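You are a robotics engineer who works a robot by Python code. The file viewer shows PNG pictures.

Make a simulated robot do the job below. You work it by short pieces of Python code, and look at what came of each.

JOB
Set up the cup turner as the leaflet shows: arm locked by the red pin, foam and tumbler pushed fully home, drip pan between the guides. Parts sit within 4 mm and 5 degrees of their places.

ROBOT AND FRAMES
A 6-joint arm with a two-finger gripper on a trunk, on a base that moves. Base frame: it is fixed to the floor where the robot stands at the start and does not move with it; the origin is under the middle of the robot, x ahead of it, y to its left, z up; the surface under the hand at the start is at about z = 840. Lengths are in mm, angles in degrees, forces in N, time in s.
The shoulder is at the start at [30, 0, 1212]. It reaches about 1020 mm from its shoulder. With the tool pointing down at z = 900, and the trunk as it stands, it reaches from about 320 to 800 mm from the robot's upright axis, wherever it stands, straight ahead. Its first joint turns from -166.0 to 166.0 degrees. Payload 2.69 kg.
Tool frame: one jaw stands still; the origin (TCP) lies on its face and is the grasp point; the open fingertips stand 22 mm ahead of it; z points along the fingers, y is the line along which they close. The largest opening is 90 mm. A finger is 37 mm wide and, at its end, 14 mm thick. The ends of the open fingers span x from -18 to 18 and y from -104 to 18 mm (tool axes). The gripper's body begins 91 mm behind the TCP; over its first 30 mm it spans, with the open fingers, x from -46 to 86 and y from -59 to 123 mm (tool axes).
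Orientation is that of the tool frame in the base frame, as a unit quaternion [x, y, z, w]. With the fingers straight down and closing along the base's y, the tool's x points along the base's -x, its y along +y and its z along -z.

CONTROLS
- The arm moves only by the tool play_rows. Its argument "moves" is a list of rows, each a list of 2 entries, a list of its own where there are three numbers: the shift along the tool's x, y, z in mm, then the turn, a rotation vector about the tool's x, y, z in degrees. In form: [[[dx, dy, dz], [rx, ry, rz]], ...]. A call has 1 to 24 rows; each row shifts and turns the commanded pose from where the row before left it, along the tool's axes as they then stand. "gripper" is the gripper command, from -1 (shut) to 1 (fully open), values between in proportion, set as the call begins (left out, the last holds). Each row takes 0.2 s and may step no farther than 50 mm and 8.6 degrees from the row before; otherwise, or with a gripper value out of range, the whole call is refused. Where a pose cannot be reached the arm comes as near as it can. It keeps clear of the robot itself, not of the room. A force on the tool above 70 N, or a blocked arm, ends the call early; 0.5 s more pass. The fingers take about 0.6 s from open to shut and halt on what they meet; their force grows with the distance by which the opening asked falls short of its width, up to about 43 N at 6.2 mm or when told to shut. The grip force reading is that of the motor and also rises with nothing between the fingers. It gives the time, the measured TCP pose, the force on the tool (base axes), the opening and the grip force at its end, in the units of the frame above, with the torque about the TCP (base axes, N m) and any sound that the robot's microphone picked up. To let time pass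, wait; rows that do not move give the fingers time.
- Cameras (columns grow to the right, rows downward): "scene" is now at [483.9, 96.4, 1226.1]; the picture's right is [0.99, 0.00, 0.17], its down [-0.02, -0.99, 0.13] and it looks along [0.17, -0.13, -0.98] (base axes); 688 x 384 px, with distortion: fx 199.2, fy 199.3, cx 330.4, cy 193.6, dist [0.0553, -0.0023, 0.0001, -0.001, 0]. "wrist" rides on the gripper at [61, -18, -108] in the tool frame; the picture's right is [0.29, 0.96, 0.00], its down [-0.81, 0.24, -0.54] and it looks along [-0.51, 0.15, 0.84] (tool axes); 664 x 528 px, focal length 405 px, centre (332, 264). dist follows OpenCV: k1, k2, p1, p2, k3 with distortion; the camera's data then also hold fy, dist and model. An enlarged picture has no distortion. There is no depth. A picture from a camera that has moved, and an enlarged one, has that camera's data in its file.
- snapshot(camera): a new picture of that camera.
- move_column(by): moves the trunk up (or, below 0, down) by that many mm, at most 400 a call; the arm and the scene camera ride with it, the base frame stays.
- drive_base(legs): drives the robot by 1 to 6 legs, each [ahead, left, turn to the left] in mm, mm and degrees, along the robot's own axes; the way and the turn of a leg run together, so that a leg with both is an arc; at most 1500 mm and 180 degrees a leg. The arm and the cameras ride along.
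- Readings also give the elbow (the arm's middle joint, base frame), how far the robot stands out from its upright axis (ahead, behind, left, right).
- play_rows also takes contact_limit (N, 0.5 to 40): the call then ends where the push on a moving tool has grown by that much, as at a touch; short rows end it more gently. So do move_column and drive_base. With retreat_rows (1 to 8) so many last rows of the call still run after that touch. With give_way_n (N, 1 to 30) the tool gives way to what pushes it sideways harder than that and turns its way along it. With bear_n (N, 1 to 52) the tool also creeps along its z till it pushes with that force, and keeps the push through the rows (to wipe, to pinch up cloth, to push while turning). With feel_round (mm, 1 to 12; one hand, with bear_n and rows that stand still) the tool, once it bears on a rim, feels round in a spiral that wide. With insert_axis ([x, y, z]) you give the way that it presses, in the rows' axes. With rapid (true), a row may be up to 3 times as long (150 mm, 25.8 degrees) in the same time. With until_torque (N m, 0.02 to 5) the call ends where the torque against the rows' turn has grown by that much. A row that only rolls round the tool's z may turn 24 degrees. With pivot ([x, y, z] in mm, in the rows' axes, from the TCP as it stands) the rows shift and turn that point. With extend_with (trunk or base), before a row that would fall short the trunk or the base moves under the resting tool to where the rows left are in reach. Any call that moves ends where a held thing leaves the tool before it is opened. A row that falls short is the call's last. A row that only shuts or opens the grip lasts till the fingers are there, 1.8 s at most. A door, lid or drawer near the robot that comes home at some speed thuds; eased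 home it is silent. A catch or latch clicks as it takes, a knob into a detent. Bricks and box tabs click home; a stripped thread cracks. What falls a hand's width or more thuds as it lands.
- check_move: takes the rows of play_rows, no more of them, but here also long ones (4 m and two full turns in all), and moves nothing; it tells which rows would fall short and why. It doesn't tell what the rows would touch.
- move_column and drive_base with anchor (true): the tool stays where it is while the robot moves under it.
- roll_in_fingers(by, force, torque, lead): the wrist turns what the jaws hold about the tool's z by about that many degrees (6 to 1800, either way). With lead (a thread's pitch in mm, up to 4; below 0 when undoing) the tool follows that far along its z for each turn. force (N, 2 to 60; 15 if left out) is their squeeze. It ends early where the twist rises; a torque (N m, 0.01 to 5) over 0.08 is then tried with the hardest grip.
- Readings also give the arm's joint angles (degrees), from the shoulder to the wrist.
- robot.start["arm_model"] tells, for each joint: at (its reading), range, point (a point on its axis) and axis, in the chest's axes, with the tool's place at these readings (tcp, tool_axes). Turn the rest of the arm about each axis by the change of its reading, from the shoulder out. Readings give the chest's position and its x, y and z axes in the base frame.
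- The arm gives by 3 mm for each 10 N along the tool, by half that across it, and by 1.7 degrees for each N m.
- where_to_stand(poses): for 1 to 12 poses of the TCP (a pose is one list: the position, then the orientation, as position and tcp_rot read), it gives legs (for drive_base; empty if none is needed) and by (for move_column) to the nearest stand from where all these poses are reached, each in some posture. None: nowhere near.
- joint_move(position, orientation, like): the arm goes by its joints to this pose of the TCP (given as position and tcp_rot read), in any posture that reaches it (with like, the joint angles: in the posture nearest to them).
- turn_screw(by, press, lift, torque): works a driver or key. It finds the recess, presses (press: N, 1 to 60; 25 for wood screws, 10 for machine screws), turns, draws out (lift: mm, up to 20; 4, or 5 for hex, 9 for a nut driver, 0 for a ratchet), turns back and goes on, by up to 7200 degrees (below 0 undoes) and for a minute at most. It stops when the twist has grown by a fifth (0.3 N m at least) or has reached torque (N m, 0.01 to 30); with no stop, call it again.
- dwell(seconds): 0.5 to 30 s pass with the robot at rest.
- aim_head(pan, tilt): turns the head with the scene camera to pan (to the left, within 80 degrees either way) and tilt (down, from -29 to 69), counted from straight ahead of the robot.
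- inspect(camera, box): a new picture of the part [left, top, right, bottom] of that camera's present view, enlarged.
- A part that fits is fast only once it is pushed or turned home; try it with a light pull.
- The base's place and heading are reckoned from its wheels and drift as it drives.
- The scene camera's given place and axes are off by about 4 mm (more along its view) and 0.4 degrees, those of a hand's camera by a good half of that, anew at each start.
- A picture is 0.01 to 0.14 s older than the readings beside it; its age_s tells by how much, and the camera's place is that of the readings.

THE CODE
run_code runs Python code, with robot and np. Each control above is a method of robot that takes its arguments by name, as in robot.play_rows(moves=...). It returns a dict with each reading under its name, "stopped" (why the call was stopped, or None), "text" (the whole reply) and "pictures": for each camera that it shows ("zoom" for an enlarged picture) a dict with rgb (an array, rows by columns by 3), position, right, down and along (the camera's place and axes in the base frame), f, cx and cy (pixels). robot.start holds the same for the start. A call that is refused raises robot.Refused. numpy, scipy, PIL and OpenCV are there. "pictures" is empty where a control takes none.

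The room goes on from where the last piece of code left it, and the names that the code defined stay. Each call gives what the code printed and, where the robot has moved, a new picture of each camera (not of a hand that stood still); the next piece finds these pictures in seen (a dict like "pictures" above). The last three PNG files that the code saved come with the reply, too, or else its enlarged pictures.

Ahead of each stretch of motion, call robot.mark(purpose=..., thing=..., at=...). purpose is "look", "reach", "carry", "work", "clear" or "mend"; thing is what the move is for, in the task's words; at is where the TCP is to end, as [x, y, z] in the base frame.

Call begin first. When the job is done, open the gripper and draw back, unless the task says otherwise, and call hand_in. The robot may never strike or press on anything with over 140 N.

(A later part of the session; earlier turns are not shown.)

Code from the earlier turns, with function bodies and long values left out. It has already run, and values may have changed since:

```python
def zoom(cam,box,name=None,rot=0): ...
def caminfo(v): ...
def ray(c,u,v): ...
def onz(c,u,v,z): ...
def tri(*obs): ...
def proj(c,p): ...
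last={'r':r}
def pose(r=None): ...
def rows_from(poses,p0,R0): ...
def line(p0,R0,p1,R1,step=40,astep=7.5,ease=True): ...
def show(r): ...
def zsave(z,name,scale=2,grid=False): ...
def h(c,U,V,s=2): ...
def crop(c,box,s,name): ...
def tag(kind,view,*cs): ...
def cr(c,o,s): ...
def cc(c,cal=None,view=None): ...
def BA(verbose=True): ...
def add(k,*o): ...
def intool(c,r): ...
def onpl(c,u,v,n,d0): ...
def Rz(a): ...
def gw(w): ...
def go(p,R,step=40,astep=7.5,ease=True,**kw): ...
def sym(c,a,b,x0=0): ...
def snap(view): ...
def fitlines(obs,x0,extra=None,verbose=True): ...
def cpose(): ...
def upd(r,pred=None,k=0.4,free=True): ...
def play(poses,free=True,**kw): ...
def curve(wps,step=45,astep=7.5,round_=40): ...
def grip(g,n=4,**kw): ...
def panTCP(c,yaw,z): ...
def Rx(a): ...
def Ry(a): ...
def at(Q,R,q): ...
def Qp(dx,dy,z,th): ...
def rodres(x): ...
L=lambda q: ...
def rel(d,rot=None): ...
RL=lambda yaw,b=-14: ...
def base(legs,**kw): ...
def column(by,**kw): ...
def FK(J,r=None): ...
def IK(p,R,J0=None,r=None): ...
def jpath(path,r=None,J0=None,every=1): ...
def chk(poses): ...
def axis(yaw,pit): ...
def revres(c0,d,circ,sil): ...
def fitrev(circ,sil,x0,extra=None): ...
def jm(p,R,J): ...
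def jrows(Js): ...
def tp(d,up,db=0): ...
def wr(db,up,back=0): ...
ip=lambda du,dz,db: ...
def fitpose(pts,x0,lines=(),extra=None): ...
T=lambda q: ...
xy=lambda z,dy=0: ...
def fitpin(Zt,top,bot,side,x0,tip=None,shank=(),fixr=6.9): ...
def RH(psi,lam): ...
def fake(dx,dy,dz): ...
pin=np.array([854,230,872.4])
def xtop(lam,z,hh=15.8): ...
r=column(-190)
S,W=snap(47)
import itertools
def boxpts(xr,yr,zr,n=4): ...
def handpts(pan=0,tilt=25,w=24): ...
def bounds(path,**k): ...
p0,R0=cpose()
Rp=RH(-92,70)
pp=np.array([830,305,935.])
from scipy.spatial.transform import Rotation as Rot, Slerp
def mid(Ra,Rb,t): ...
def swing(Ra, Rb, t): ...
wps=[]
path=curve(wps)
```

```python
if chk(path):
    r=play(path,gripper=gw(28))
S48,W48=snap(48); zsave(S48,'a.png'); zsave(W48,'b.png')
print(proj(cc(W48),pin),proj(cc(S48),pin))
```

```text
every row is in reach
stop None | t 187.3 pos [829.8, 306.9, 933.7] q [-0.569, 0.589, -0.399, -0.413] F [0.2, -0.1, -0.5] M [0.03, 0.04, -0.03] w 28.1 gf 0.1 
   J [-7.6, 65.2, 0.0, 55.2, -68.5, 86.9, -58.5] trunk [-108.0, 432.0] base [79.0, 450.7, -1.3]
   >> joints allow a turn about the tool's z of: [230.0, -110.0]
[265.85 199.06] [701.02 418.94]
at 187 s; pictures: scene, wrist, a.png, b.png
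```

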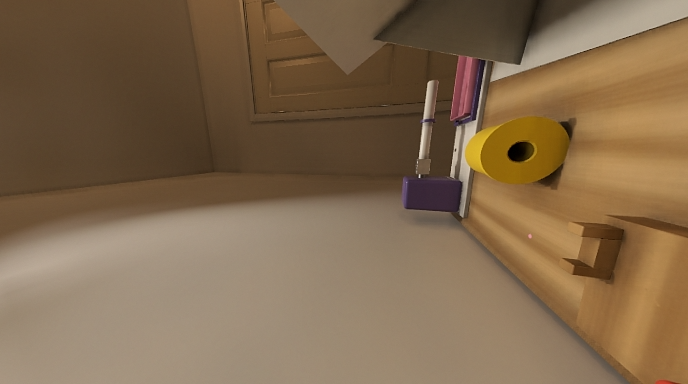

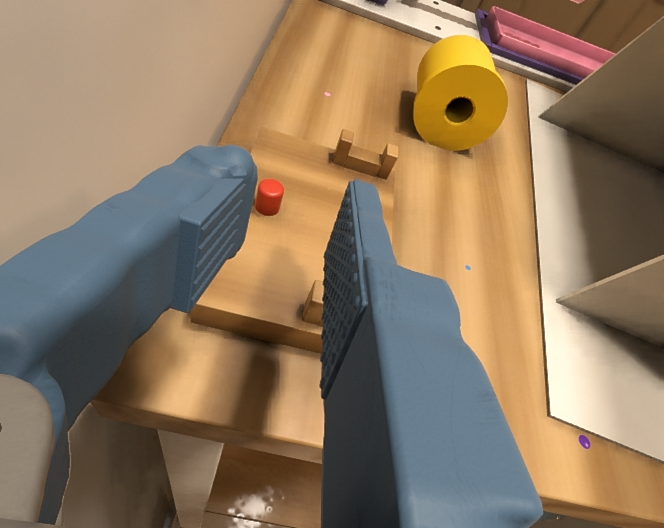

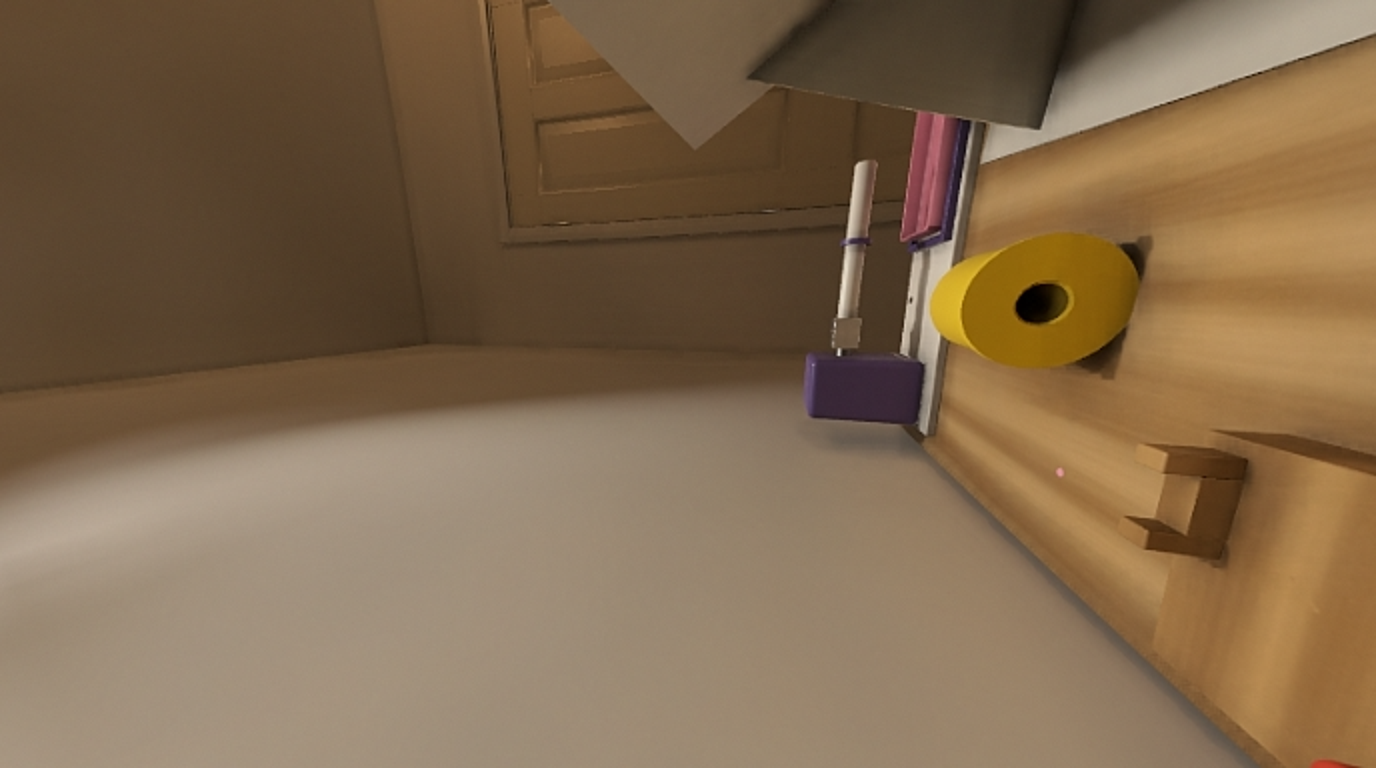

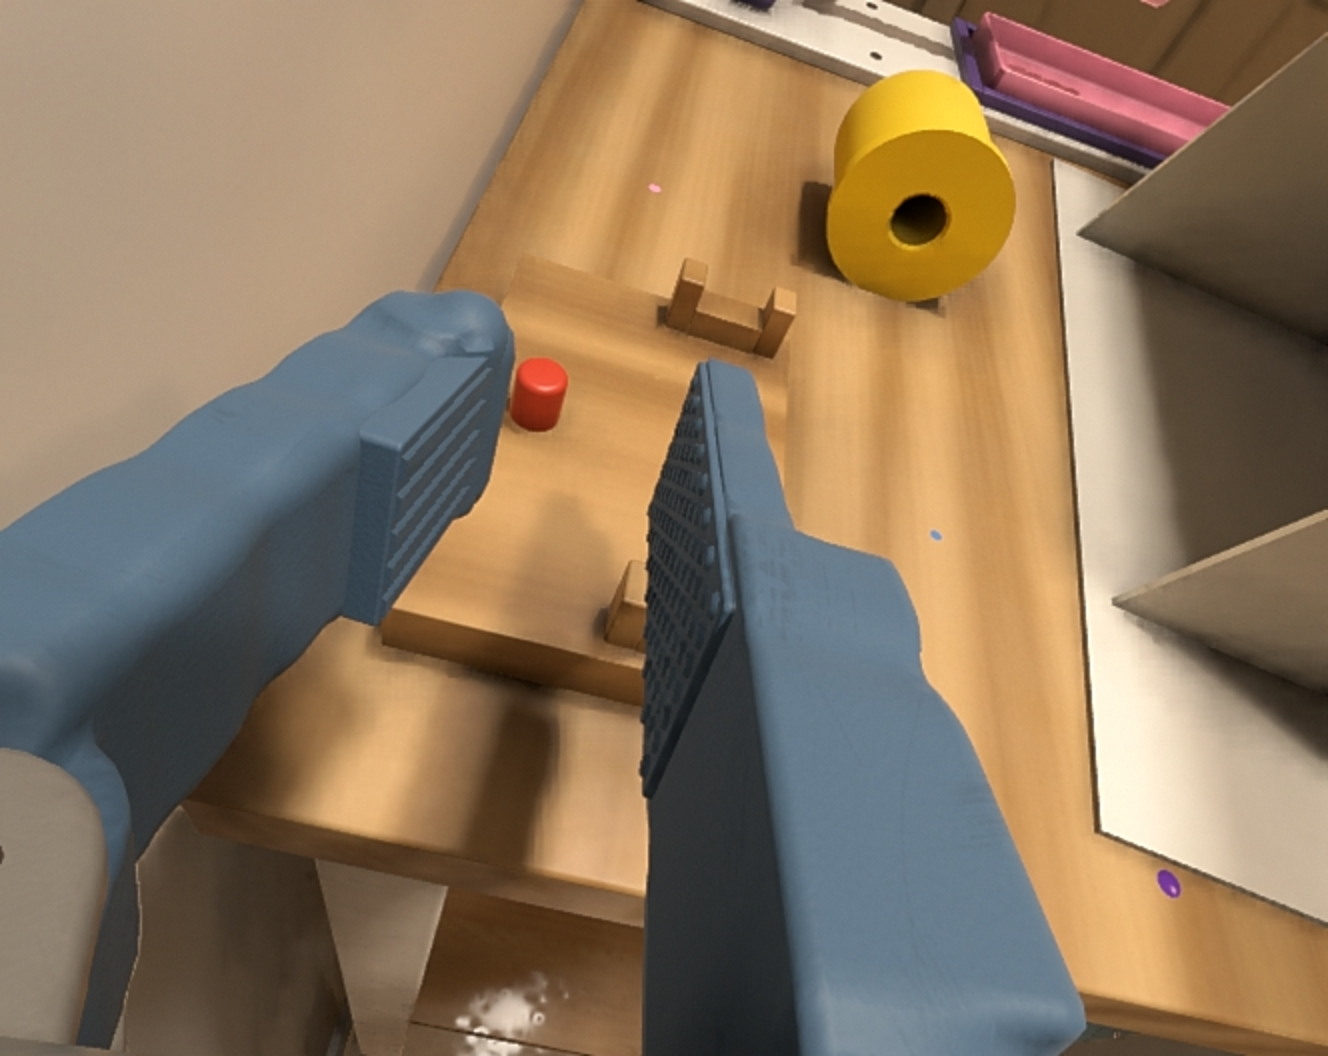

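```python
Z=zoom('wrist',[215,153,325,241]); tag('w',48,Z); zsave(Z,'a.png'); Z48=Z
c=cc(W48)
for nm,(U,V,z) in {'crBL':(382,623,856.6),'crBLb':(384,643,838.4),'crBR':(523,257,856.6),'crLe':(642,680,856.6),'tb1':(583,0,838.4),'tb2':(438,285,838.4),'tl1':(185,800,838.4),'tl2':(643,888,838.4),'tl3':(1328,1040,838.4),'post':(630,565,877),'footL':(1098,831,839),'footR':(1053,160,839),'pin':(542,378,872.4)}.items():
    print(nm,np.round(onz(c,U/2,V/2,z),1))
print(h(W48,100,100)[1:])
```

```text
6.00 times; it has an f, cx and cy of its own (528, 664, 3)
crBL [875.  294.2 856.6]
crBLb [875.7 289.9 838.4]
crBR [867.6 151.1 856.6]
crLe [814.5 296.2 856.6]
tb1 [ 876.5 -107.9  838.4]
tb2 [894.  153.9 838.4]
tl1 [904.3 332.9 838.4]
tl2 [806.1 337.5 838.4]
tl3 [624.8 350.7 838.4]
post [824.  278.9 877. ]
footL [679.4 306.7 839. ]
footR [ 586.6 -104.1  839. ]
pin [852.6 221.7 872.4]
(50.0, 50.0)
at 187 s; pictures: a.png
```

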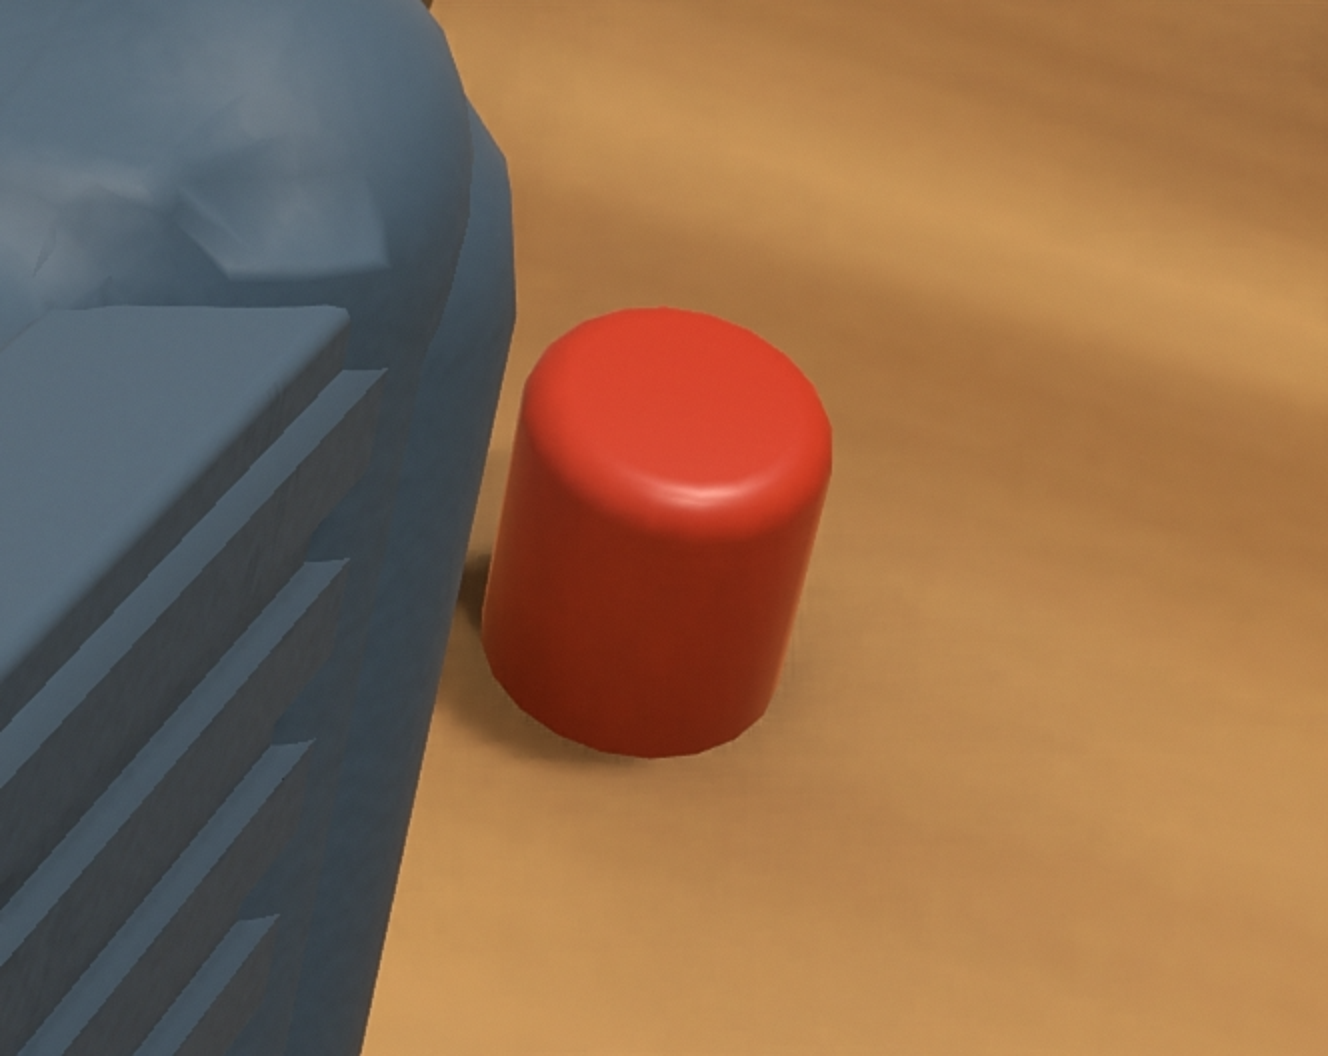

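```python
import cv2
from scipy.optimize import least_squares
def redmask(Z):
    a=Z['rgb'].astype(float); m=((a[...,0]>2.1*a[...,1])&(a[...,0]>1.8*a[...,2])&(a[...,0]>45)).astype(np.uint8)
    m=cv2.morphologyEx(m,cv2.MORPH_OPEN,np.ones((3,3),np.uint8))
    cs,_=cv2.findContours(m,cv2.RETR_EXTERNAL,cv2.CHAIN_APPROX_NONE)
    return max(cs,key=cv2.contourArea)[:,0,:].astype(float)
def pinmodel(top,ax,rad=6.9,hh=15.8,rr=1.8):
    ax=np.array(ax,float)/np.linalg.norm(ax); u=np.cross(ax,[0,1,0.01]); u/=np.linalg.norm(u); v=np.cross(ax,u)
    th=np.linspace(0,2*np.pi,72,endpoint=False); ring=np.outer(np.cos(th),u)+np.outer(np.sin(th),v)
    prof=[(rad-rr+rr*np.sin(a),rr-rr*np.cos(a)) for a in np.linspace(0,np.pi/2,5)]+[(rad,hh)]
    return np.vstack([top-ax*d+ring*q for q,d in prof])
def projN(c,A):
    D=A-np.array(c['position']); z=D@np.array(c['along'])
    return np.c_[c['cx']+c['f']*(D@np.array(c['right']))/z, c['cy']+c['f']*(D@np.array(c['down']))/z]
def supres(Z,cnt,A,ths):
    d=np.c_[np.cos(ths),np.sin(ths)]
    return (projN(cc(Z),A)@d.T).max(0)-((cnt+0.5)@d.T).max(0)-0.5
cnt48=redmask(Z48); ths=np.radians(np.arange(0,360,10))
f=least_squares(lambda x:supres(Z48,cnt48,pinmodel(x[:3],[0,0,1],6.9,x[3],x[4]),ths),[852,222,872,15.8,1.8]); print(np.round(f.x,2),np.std(f.fun))
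f=least_squares(lambda x:supres(Z48,cnt48,pinmodel(np.array([x[0],x[1],856.6+x[3]]),[0,0,1],x[2],x[3],x[4]),ths),[852,222,6.9,15.8,1.8]); print(np.round(f.x,2),np.std(f.fun))
print(proj(cc(Z48),np.array([852,222,872.])),projN(cc(Z48),np.array([[852,222,872.]])))
for nm,(a,b) in {'drop':((655,188),(1060,472)),'cr1':((792,318),(1212,431)),'strut':((1077,233),(1043,128)),'footR':((1053,160),(981,165))}.items():
    print(nm,tri(h(W48,*a),h(S48,*b)))
```

```text
[852.5  221.64 874.09  15.92   1.34] 0.4040984895363337
[852.51 220.11   6.96  16.06   1.35] 0.4040984895338439
[343.13 223.03] [[343.13 223.03]]
drop (array([823.51,  50.51, 831.44]), [3.9, 3.9])
cr1 (array([771.99, 156.33, 854.98]), [7.8, 7.8])
strut (array([579.54, -40.05, 826.42]), [5.4, 5.4])
footR (array([ 571.01, -130.25,  826.13]), [3.9, 3.9])
at 187 s; pictures: none, as the robot has not moved
```

```python
T=intool(W48,last['r'])
for nm,(U,V) in {'o1':(0,530),'o2':(120,447),'o3':(262,378),'o4':(345,325),'o5':(400,291),'tip':(470,291),'in':(505,330),'padF':(492,360),'padR':(385,442),'fxtip':(712,361),'fxo':(755,372),'fx2':(890,560),'fx3':(1083,1020)}.items():
    print(nm,[np.round(onpl(T,U/2,V/2,np.array([1,0,0.]),x),1) for x in (10,14,18)])
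for nm,(U,V) in {'padRlow':(378,620),'padFlow':(470,510),'fxRlow':(650,795),'fxFlow':(650,510)}.items():
    print(nm,[np.round(onpl(T,U/2,V/2,np.array([1,0,0.]),x),1) for x in (-10,-14,-18)])
Z=zoom('wrist',[150,130,400,330]); tag('w',48,Z); zsave(Z,'a.png')
```

```text
o1 [array([ 10. , -61. , -48.4]), array([ 14. , -57.7, -52.9]), array([ 18. , -54.3, -57.3])]
o2 [array([ 10. , -59.9, -32.7]), array([ 14. , -56.7, -38.4]), array([ 18. , -53.4, -44.1])]
o3 [array([ 10. , -54.8, -11.3]), array([ 14. , -52. , -18.7]), array([ 18. , -49.2, -26.1])]
o4 [array([ 10. , -52. ,  10.8]), array([ 14. , -49.4,   1.7]), array([ 18. , -46.7,  -7.4])]
o5 [array([ 10. , -49.3,  30.3]), array([ 14. , -46.9,  19.6]), array([ 18. , -44.5,   9. ])]
tip [array([ 10. , -39.4,  39.8]), array([ 14. , -37.8,  28.4]), array([ 18. , -36.2,  17. ])]
in [array([ 10. , -30.9,  26.2]), array([ 14. , -29.9,  15.9]), array([ 18. , -29. ,   5.6])]
padF [array([ 10. , -30.6,  12.8]), array([ 14. , -29.7,   3.5]), array([ 18. , -28.8,  -5.8])]
padR [array([ 10. , -37.7, -18.9]), array([ 14. , -36.2, -25.7]), array([ 18. , -34.8, -32.5])]
fxtip [array([10. ,  6.1, 39.7]), array([14. ,  4.2, 28.3]), array([18. ,  2.2, 17. ])]
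fxo [array([10. , 14.8, 40.5]), array([14. , 12.1, 29. ]), array([18. ,  9.5, 17.6])]
fx2 [array([ 10. ,  28.2, -16.2]), array([ 14. ,  24.5, -23.2]), array([ 18. ,  20.8, -30.2])]
fx3 [array([ 10. ,  28.5, -74.7]), array([ 14. ,  24.8, -77.1]), array([ 18. ,  21.1, -79.4])]
padRlow [array([-10. , -34.1, -27.2]), array([-14. , -34.9, -22.8]), array([-18. , -35.8, -18.4])]
padFlow [array([-10. , -28.4,   1.4]), array([-14. , -29. ,   7.4]), array([-18. , -29.5,  13.4])]
fxRlow [array([-10. ,   1. , -45.4]), array([-14. ,   2.1, -42. ]), array([-18. ,   3.2, -38.6])]
fxFlow [array([-10. ,   0.2,  14.8]), array([-14. ,   1.2,  21.6]), array([-18. ,   2.3,  28.3])]
2.64 times; it has an f, cx and cy of its own (528, 664, 3)
at 187 s; pictures: a.png
```

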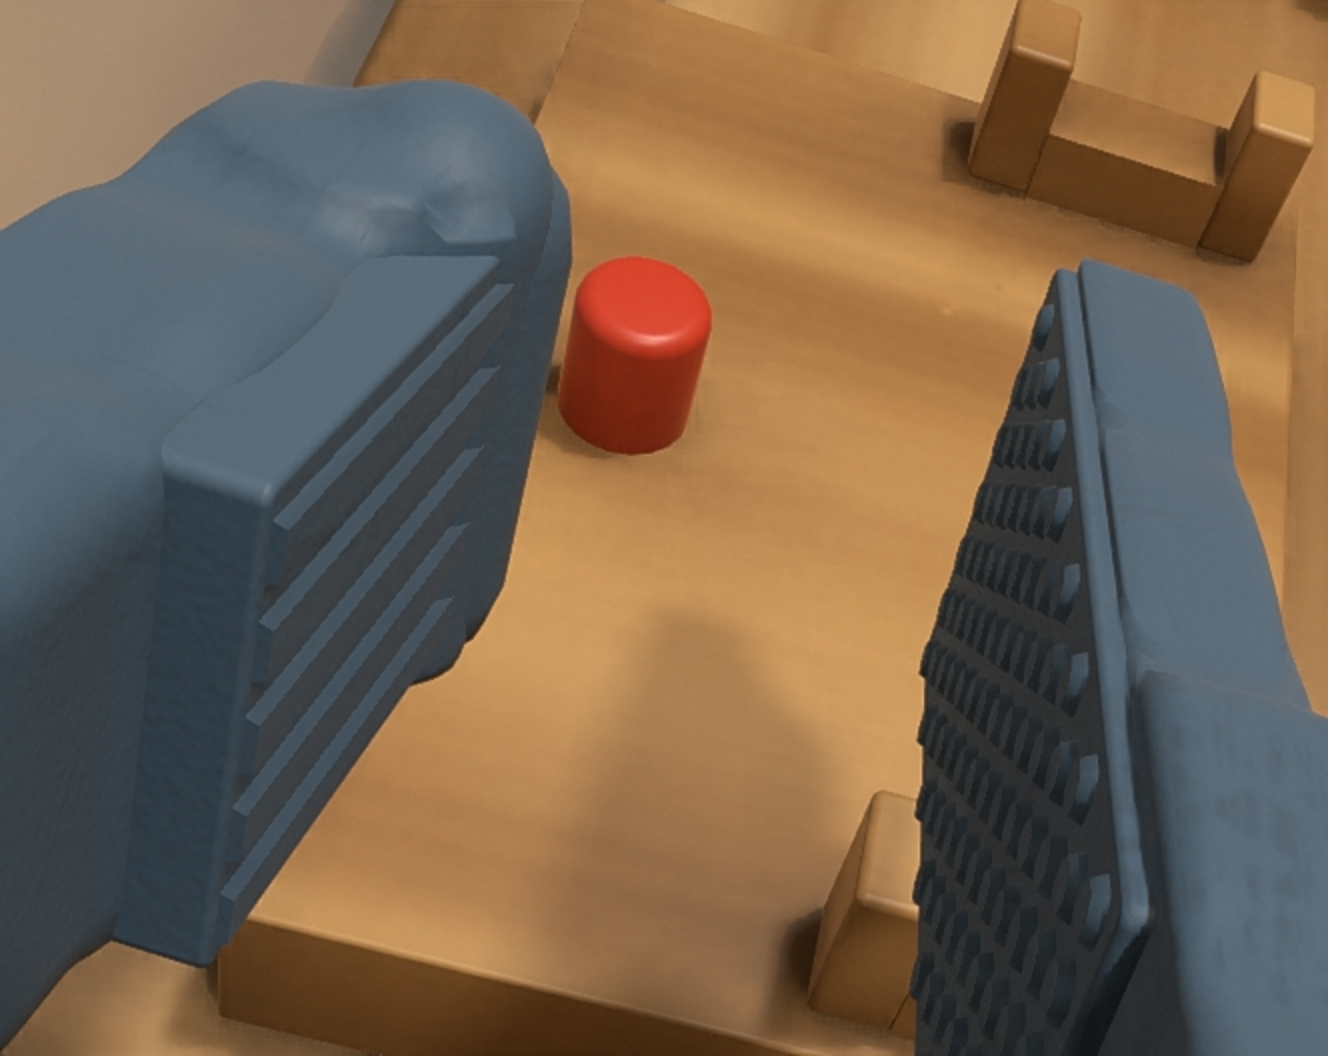

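```python
pin=np.array([852.5,221.0,873.0])
Rg=RH(-95,76)
pg,_=at(pin,Rg,[xtop(76,-3),-9.5,-3]); print(pg)
path=curve([(pg+[0,0,17],Rg,25)])
for i,A in bounds(path,pan=35,tilt=10,w=28):
    wall=914.5+(A[:,1]-221)*0.0647-A[:,0]
    print(i,np.round(path[i][0]),'wall',round(wall.min()))
if chk(path):
    r=play(path[:-1]); r=play(path[-1:],contact_limit=5)
S49,W49=snap(49); zsave(S49,'a.png'); zsave(W49,'b.png')
u,v=proj(cc(W49),pin-[0,0,8]); Z49=zoom('wrist',[int(u-70),int(v-56),int(u+70),int(v+56)]); tag('w',49,Z49); zsave(Z49,'c.png')
```

```text
[842.61 216.95 880.23]
0 [831. 295. 929.] wall 29
1 [835. 273. 920.] wall 24
2 [838. 251. 911.] wall 19
3 [841. 228. 902.] wall 11
4 [843. 217. 897.] wall 7
every row is in reach
stop None | t 188.6 pos [842.6, 228.6, 900.7] q [-0.536, 0.585, -0.413, -0.448] F [0.5, 1.1, 0.7] M [-0.02, 0.02, 0.0] w 28.1 gf 0.1 
   J [-1.9, 74.0, 0.0, 45.2, -74.4, 87.4, -60.1] trunk [-108.0, 432.0] base [79.0, 450.8, -1.3]
   >> joints allow a turn about the tool's z of: [230.0, -110.0]
stop None | t 189.6 pos [843.6, 218.1, 895.7] q [-0.534, 0.58, -0.417, -0.452] F [-0.2, 0.0, 0.3] M [0.02, 0.01, -0.03] w 28.1 gf 0.1 
   J [-1.1, 75.0, 0.0, 44.2, -75.4, 87.1, -60.2] trunk [-108.0, 432.0] base [79.0, 450.7, -1.3]
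   >> joints allow a turn about the tool's z of: [230.0, -110.0]
4.71 times; it has an f, cx and cy of its own (528, 664, 3)
at 190 s; pictures: scene, wrist, a.png, b.png, c.png
```

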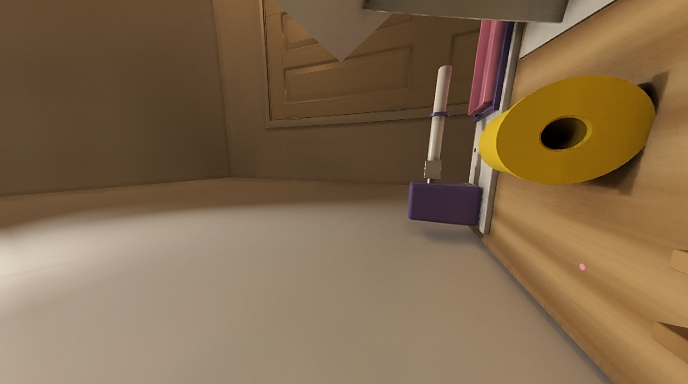

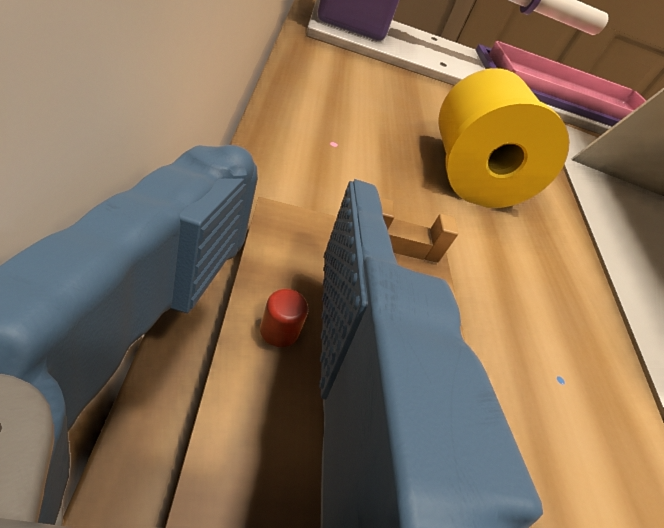

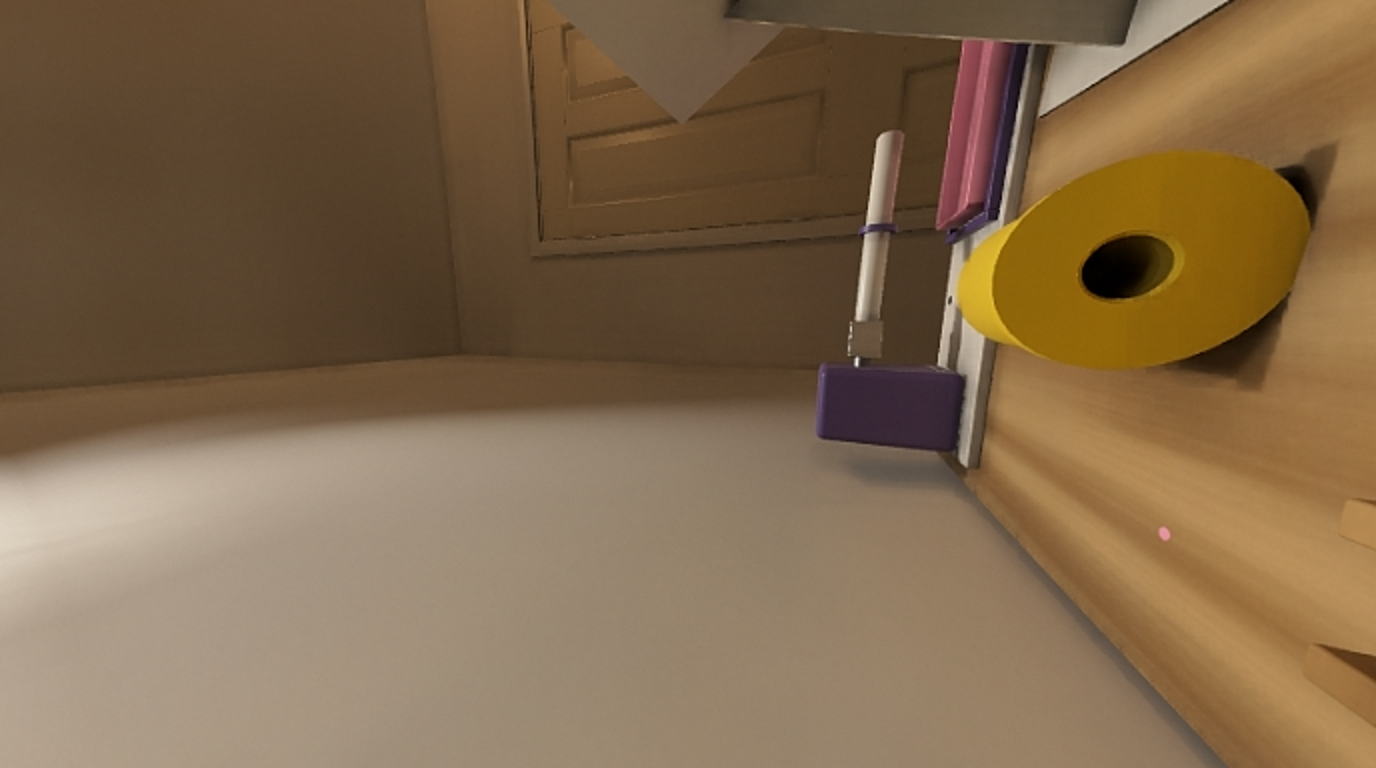

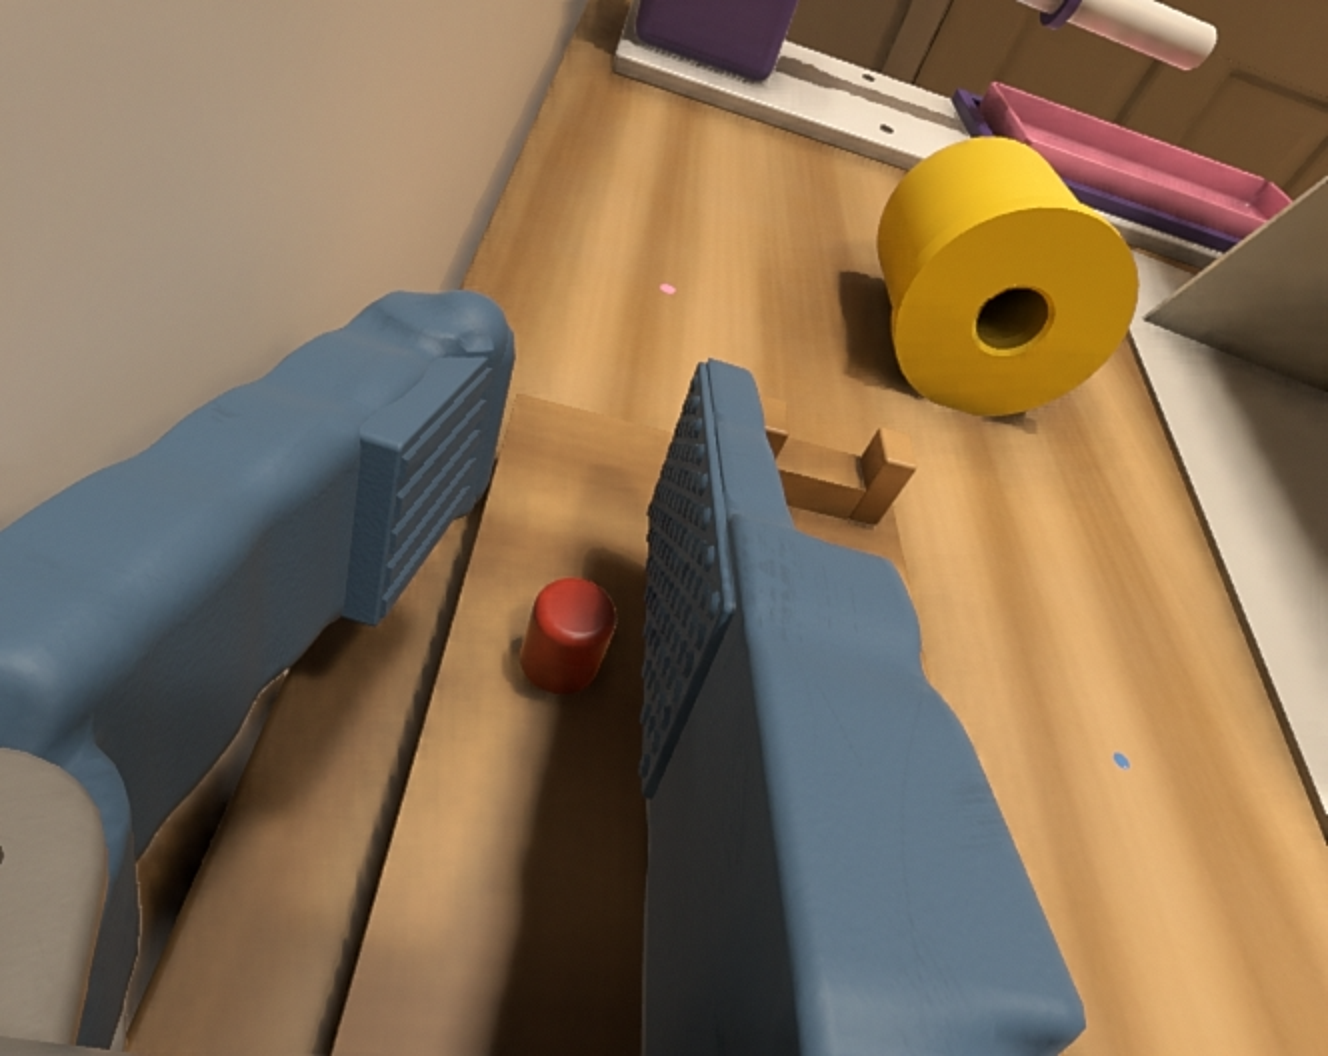

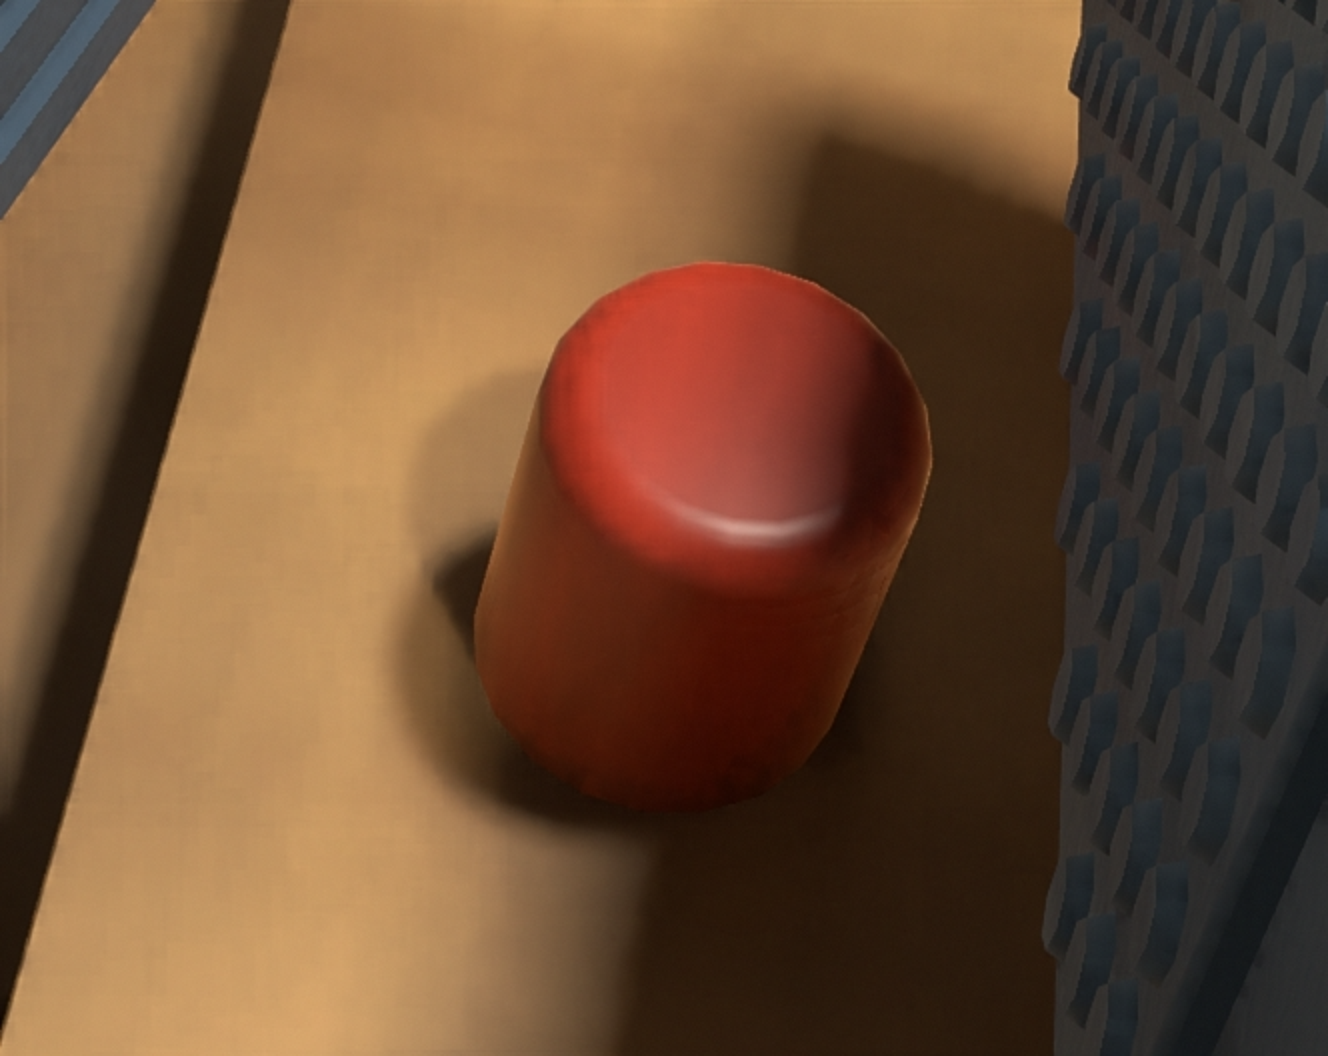

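```python
cnt49=np.array([(710,262),(660,271),(600,301),(560,342),(541,388),(510,495),(476,612),(475,660),(493,713),(535,765),(600,801),(670,812),(740,803),(795,772),(830,733),(880,612),(926,495),(932,455),(927,405),(900,355),(865,317),(815,284),(765,266)])/2-0.5
f=least_squares(lambda x:supres(Z49,cnt49,pinmodel(x[:3],[0,0,1],7.0,x[3],x[4]),ths),[852,222,872,15.8,1.8]); print(np.round(f.x,2),np.std(f.fun))
pm,Rm=pose(last['r']); print('tool',Rm.inv().apply(f.x[:3]-pm))
f2=least_squares(lambda x:np.r_[supres(Z49,cnt49,pinmodel(x[:3],[0,0,1],x[5],x[3],x[4]),ths),supres(Z48,cnt48,pinmodel(x[:3],[0,0,1],x[5],x[3],x[4]),ths)],[852,222,872,15.8,1.8,7]); print(np.round(f2.x,2),np.std(f2.fun))
print('tool',Rm.inv().apply(f2.x[:3]-pm))
print(cpose()[0],pm)
def pin_in_tool(Z,cnt,r,ths=ths,x0=(-20,-8,0),free_ax=False,ax0=None):
    T=intool(Z,r); d=np.c_[np.cos(ths),np.sin(ths)]
    ax0=pose(r)[1].inv().apply([0,0,1]) if ax0 is None else ax0
    def res(x):
        ax=ax0+(np.array([0,x[3],x[4]]) if free_ax else 0)
        return (projN(T,pinmodel(x[:3],ax,7.0,16.1,1.4))@d.T).max(0)-((cnt+0.5)@d.T).max(0)-0.3
    f=least_squares(res,list(x0)+([0,0] if free_ax else [])); return f.x,np.std(f.fun)
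print(pin_in_tool(Z49,cnt49,last['r']))
```

```text
[851.81 223.58 877.83  16.4    2.76] 0.665482762155543
tool [-18.83  -7.72  -1.6 ]
[852.02 223.31 875.23  14.98  -0.15   6.79] 4.261662540682199
tool [-21.3   -7.94  -0.72]
[843.01 217.41 896.62] [843.6 218.1 895.7]
(array([-20.98,  -7.55,   0.32]), np.float64(0.8504925191247914))
at 190 s; pictures: none, as the robot has not moved
```

```python
p0,R0=cpose()
yv=R0.apply([0,1,0])
path=[(p0+yv*1.3+[0,0,-3],R0),(p0+yv*1.3+[0,0,-7],R0),(p0+yv*1.3+[0,0,-10],R0)]+[(p0+yv*1.3+[0,0,-10-1.5*k],R0) for k in range(1,8)]
r=play(path,free=False,contact_limit=2.5)
S50,W50=snap(50); zsave(W50,'b.png')
Z50=zoom('wrist',[225,230,365,342]); tag('w',50,Z50); zsave(Z50,'c.png'); print(cpose()[0])
```

```text
stop stopped in row 7: the force on the tool changed by as much as was asked; the commanded pose now lies on the row's line, as far along as the tool got | t 191.6 pos [841.4, 216.0, 882.8] q [-0.535, 0.581, -0.416, -0.451] F [-0.4, 0.1, 0.0] M [0.01, -0.02, 0.02] w 28.1 gf 0.0 
   J [-1.1, 76.1, 0.0, 44.0, -75.4, 86.9, -59.4] trunk [-108.0, 432.0] base [79.0, 450.7, -1.3]
   >> joints allow a turn about the tool's z of: [230.0, -110.0]
   >> stopped in row 7: the force on the tool changed by as much as was asked; the commanded pose now lies on the row's line, as far along as the tool got
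4.71 times; it has an f, cx and cy of its own (528, 664, 3)
[841.4 216.  882.8]
at 192 s; pictures: scene, wrist, b.png, c.png
```

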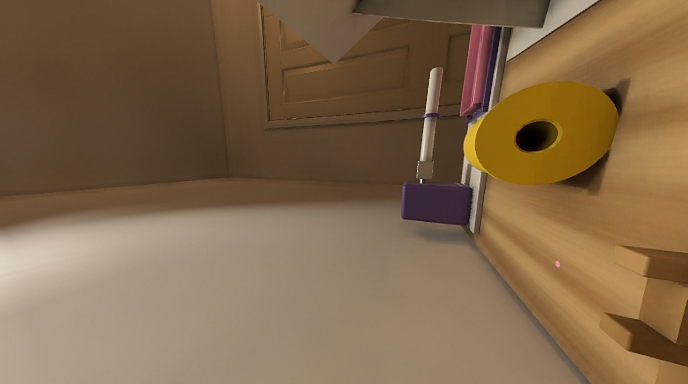

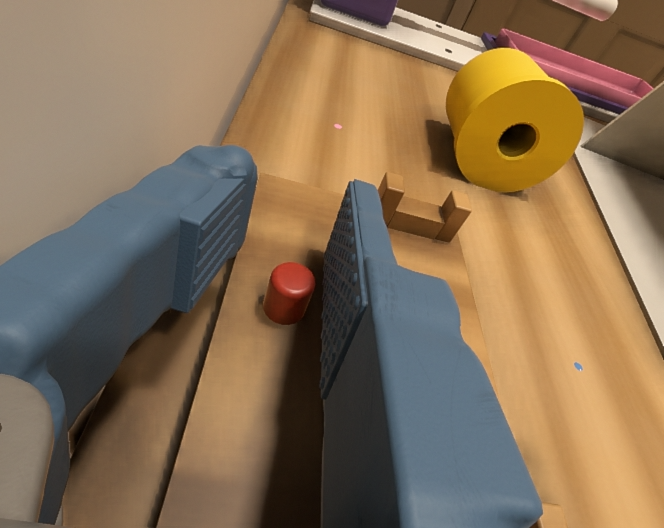

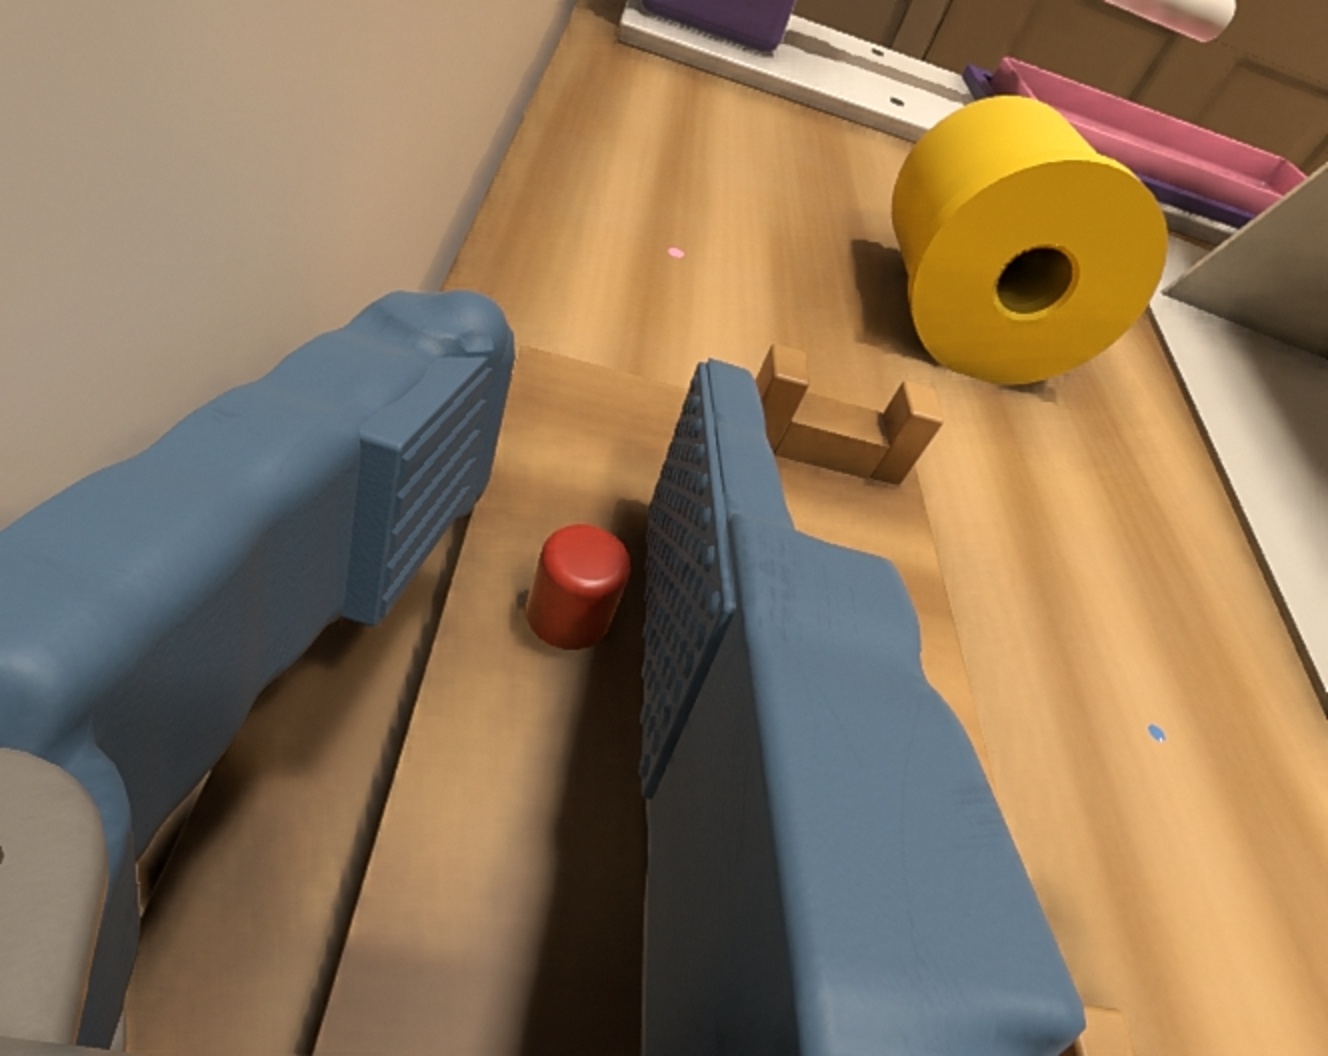

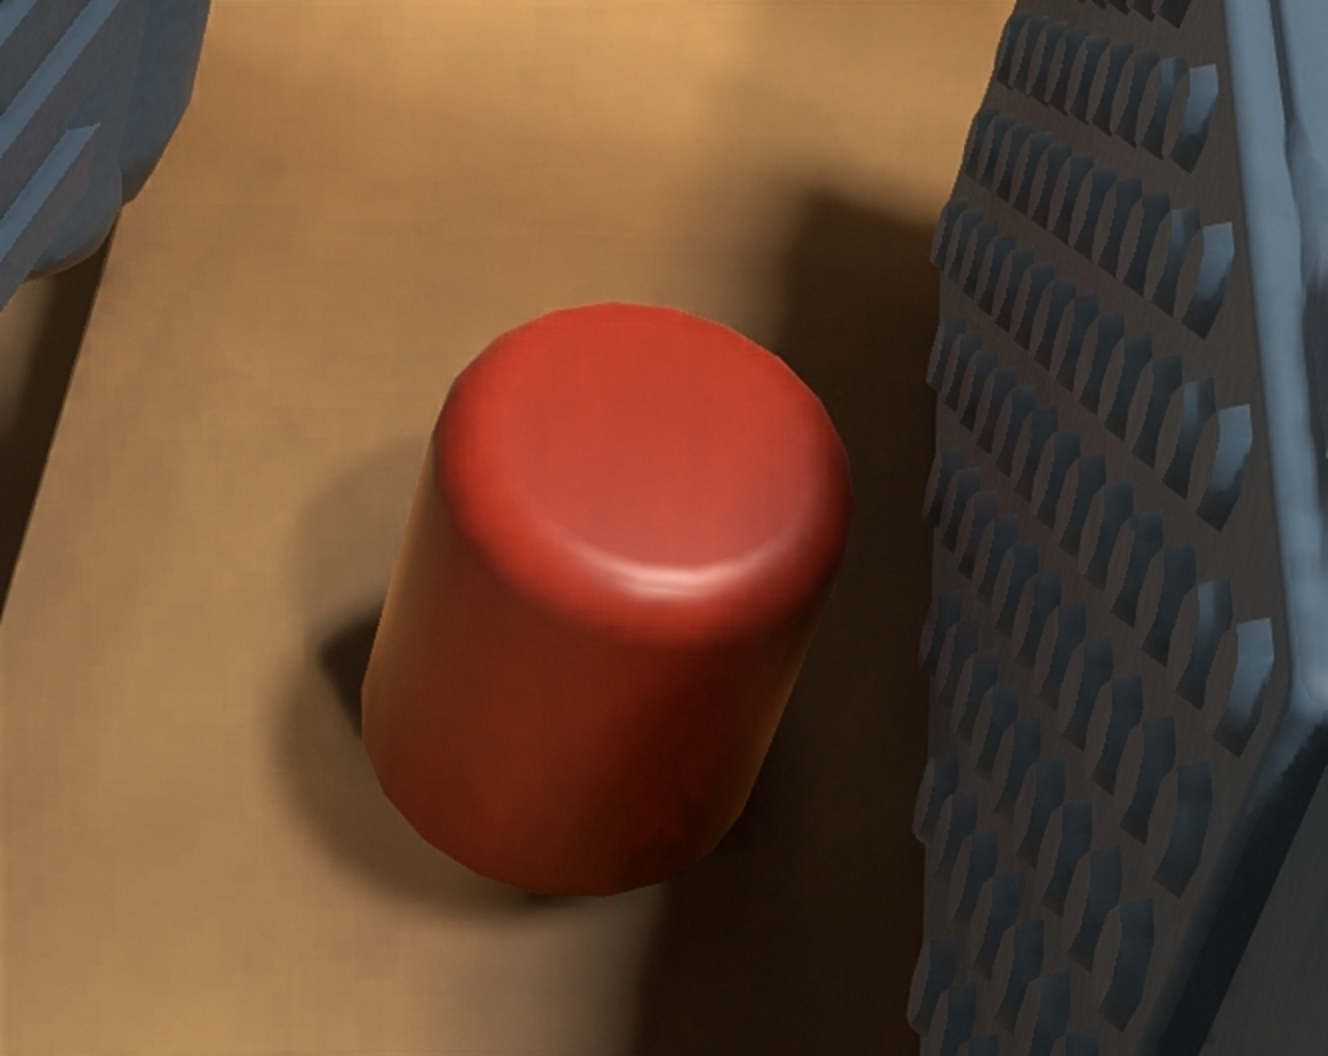

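```python
cnt50=np.array([(615,303),(555,313),(497,341),(455,381),(435,430),(400,550),(362,690),(363,745),(382,797),(420,842),(480,875),(540,893),(605,897),(660,883),(712,853),(743,812),(795,680),(848,540),(853,505),(848,455),(822,403),(780,358),(725,325),(670,307)])/2-0.5
print(pin_in_tool(Z50,cnt50,last['r']))
T=intool(Z50,last['r']); d=np.c_[np.cos(ths),np.sin(ths)]
for rad in (6.9,7.0,7.1):
    f=least_squares(lambda x:(projN(T,pinmodel(x[:3],pose(last['r'])[1].inv().apply([0,0,1]),rad,x[3],x[4]))@d.T).max(0)-((cnt50+0.5)@d.T).max(0)-0.3,[-8,-8,0,16,2]); print(rad,np.round(f.x,2),np.std(f.fun))
print(last['r']['text'])
# shadow of fixed tip and post
c=cc(Z50); print(onz(c,820/2,195/2,857.5), onz(cc(W50),1120/2,1012/2,878), pose(last['r'])[1].inv().apply(onz(cc(W50),1120/2,1012/2,878)-pose(last['r'])[0]))
```

```text
(array([-8.06, -9.75, -3.27]), np.float64(0.9431224705723629))
6.9 [-5.7  -9.99 -5.91 16.24  2.51] 0.8266362918715973
7.0 [-6.7  -9.85 -4.46 16.47  2.55] 0.8266362918929879
7.1 [-7.69 -9.71 -3.01 16.71  2.59] 0.8266362918533173
clock: 191.6
position: [841.4, 216.0, 882.8]
tcp_rot: [-0.535, 0.581, -0.416, -0.451]
wrist_force: [-0.4, 0.1, 0.0]
moment: [0.01, -0.02, 0.02]
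gripper_width: 28.1
grasp_force: 0.0
joint angles: [-1.1, 76.1, 0.0, 44.0, -75.4, 86.9, -59.4]
elbow: [513.1, 445.4, 1096.4]
joints allow a turn about the tool's z of: [230.0, -110.0]
trunk travel left (down, up): [-108.0, 432.0]
robot x, y, heading: [79.0, 450.7, -1.3]
stands out: [836.0, 270.0, 270.0, 270.0]
chest position: [85.6, 447.3, 1039.8]
chest axes: [[0.9998, -0.0195, -0.0045], [0.0195, 0.9998, 0.0001], [0.0045, -0.0002, 1.0]]
head pan, tilt: [35.0, 10.0]
stopped in row 7: the force on the tool changed by as much as was asked; the commanded pose now lies on the row's line, as far along as the tool got
[842.17 189.25 857.5 ] [783.48 279.08 878.  ] [-18.98  62.88 -55.16]
at 192 s; pictures: none, as the robot has not moved
```

```python
p0,R0=cpose()
r=play([(p0-yv*2.3+[0,0.5,0.2],R0)],free=False,contact_limit=4)
r=grip(-1,n=4)
S51,W51=snap(51); zsave(W51,'b.png')
Z51=zoom('wrist',[205,170,385,350]); tag('w',51,Z51); zsave(Z51,'c.png'); print(cpose()[0])
```

```text
stop None | t 192.2 pos [842.9, 218.5, 883.8] q [-0.535, 0.581, -0.416, -0.451] F [-0.2, -0.9, -0.4] M [0.01, 0.01, -0.02] w 28.1 gf 0.0 
   J [-1.2, 76.4, 0.0, 43.3, -75.4, 87.0, -59.8] trunk [-108.0, 432.0] base [79.0, 450.7, -1.3]
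   >> joints allow a turn about the tool's z of: [230.0, -110.0]
stop None | t 193.3 pos [844.3, 218.9, 883.1] q [-0.536, 0.58, -0.418, -0.449] F [-0.7, -0.1, 0.7] M [0.03, -0.1, 0.16] w 7.6 gf 42.5 
   J [-1.2, 76.4, 0.0, 43.4, -75.4, 86.7, -59.8] trunk [-108.0, 432.0] base [79.0, 450.7, -1.3]
   >> mean force: [-0.78, -0.31, 0.48]
   >> joints allow a turn about the tool's z of: [230.0, -110.0]
2.93 times; it has an f, cx and cy of its own (528, 664, 3)
[843.69 216.3  883.  ]
at 193 s; pictures: scene, wrist, b.png, c.png
```

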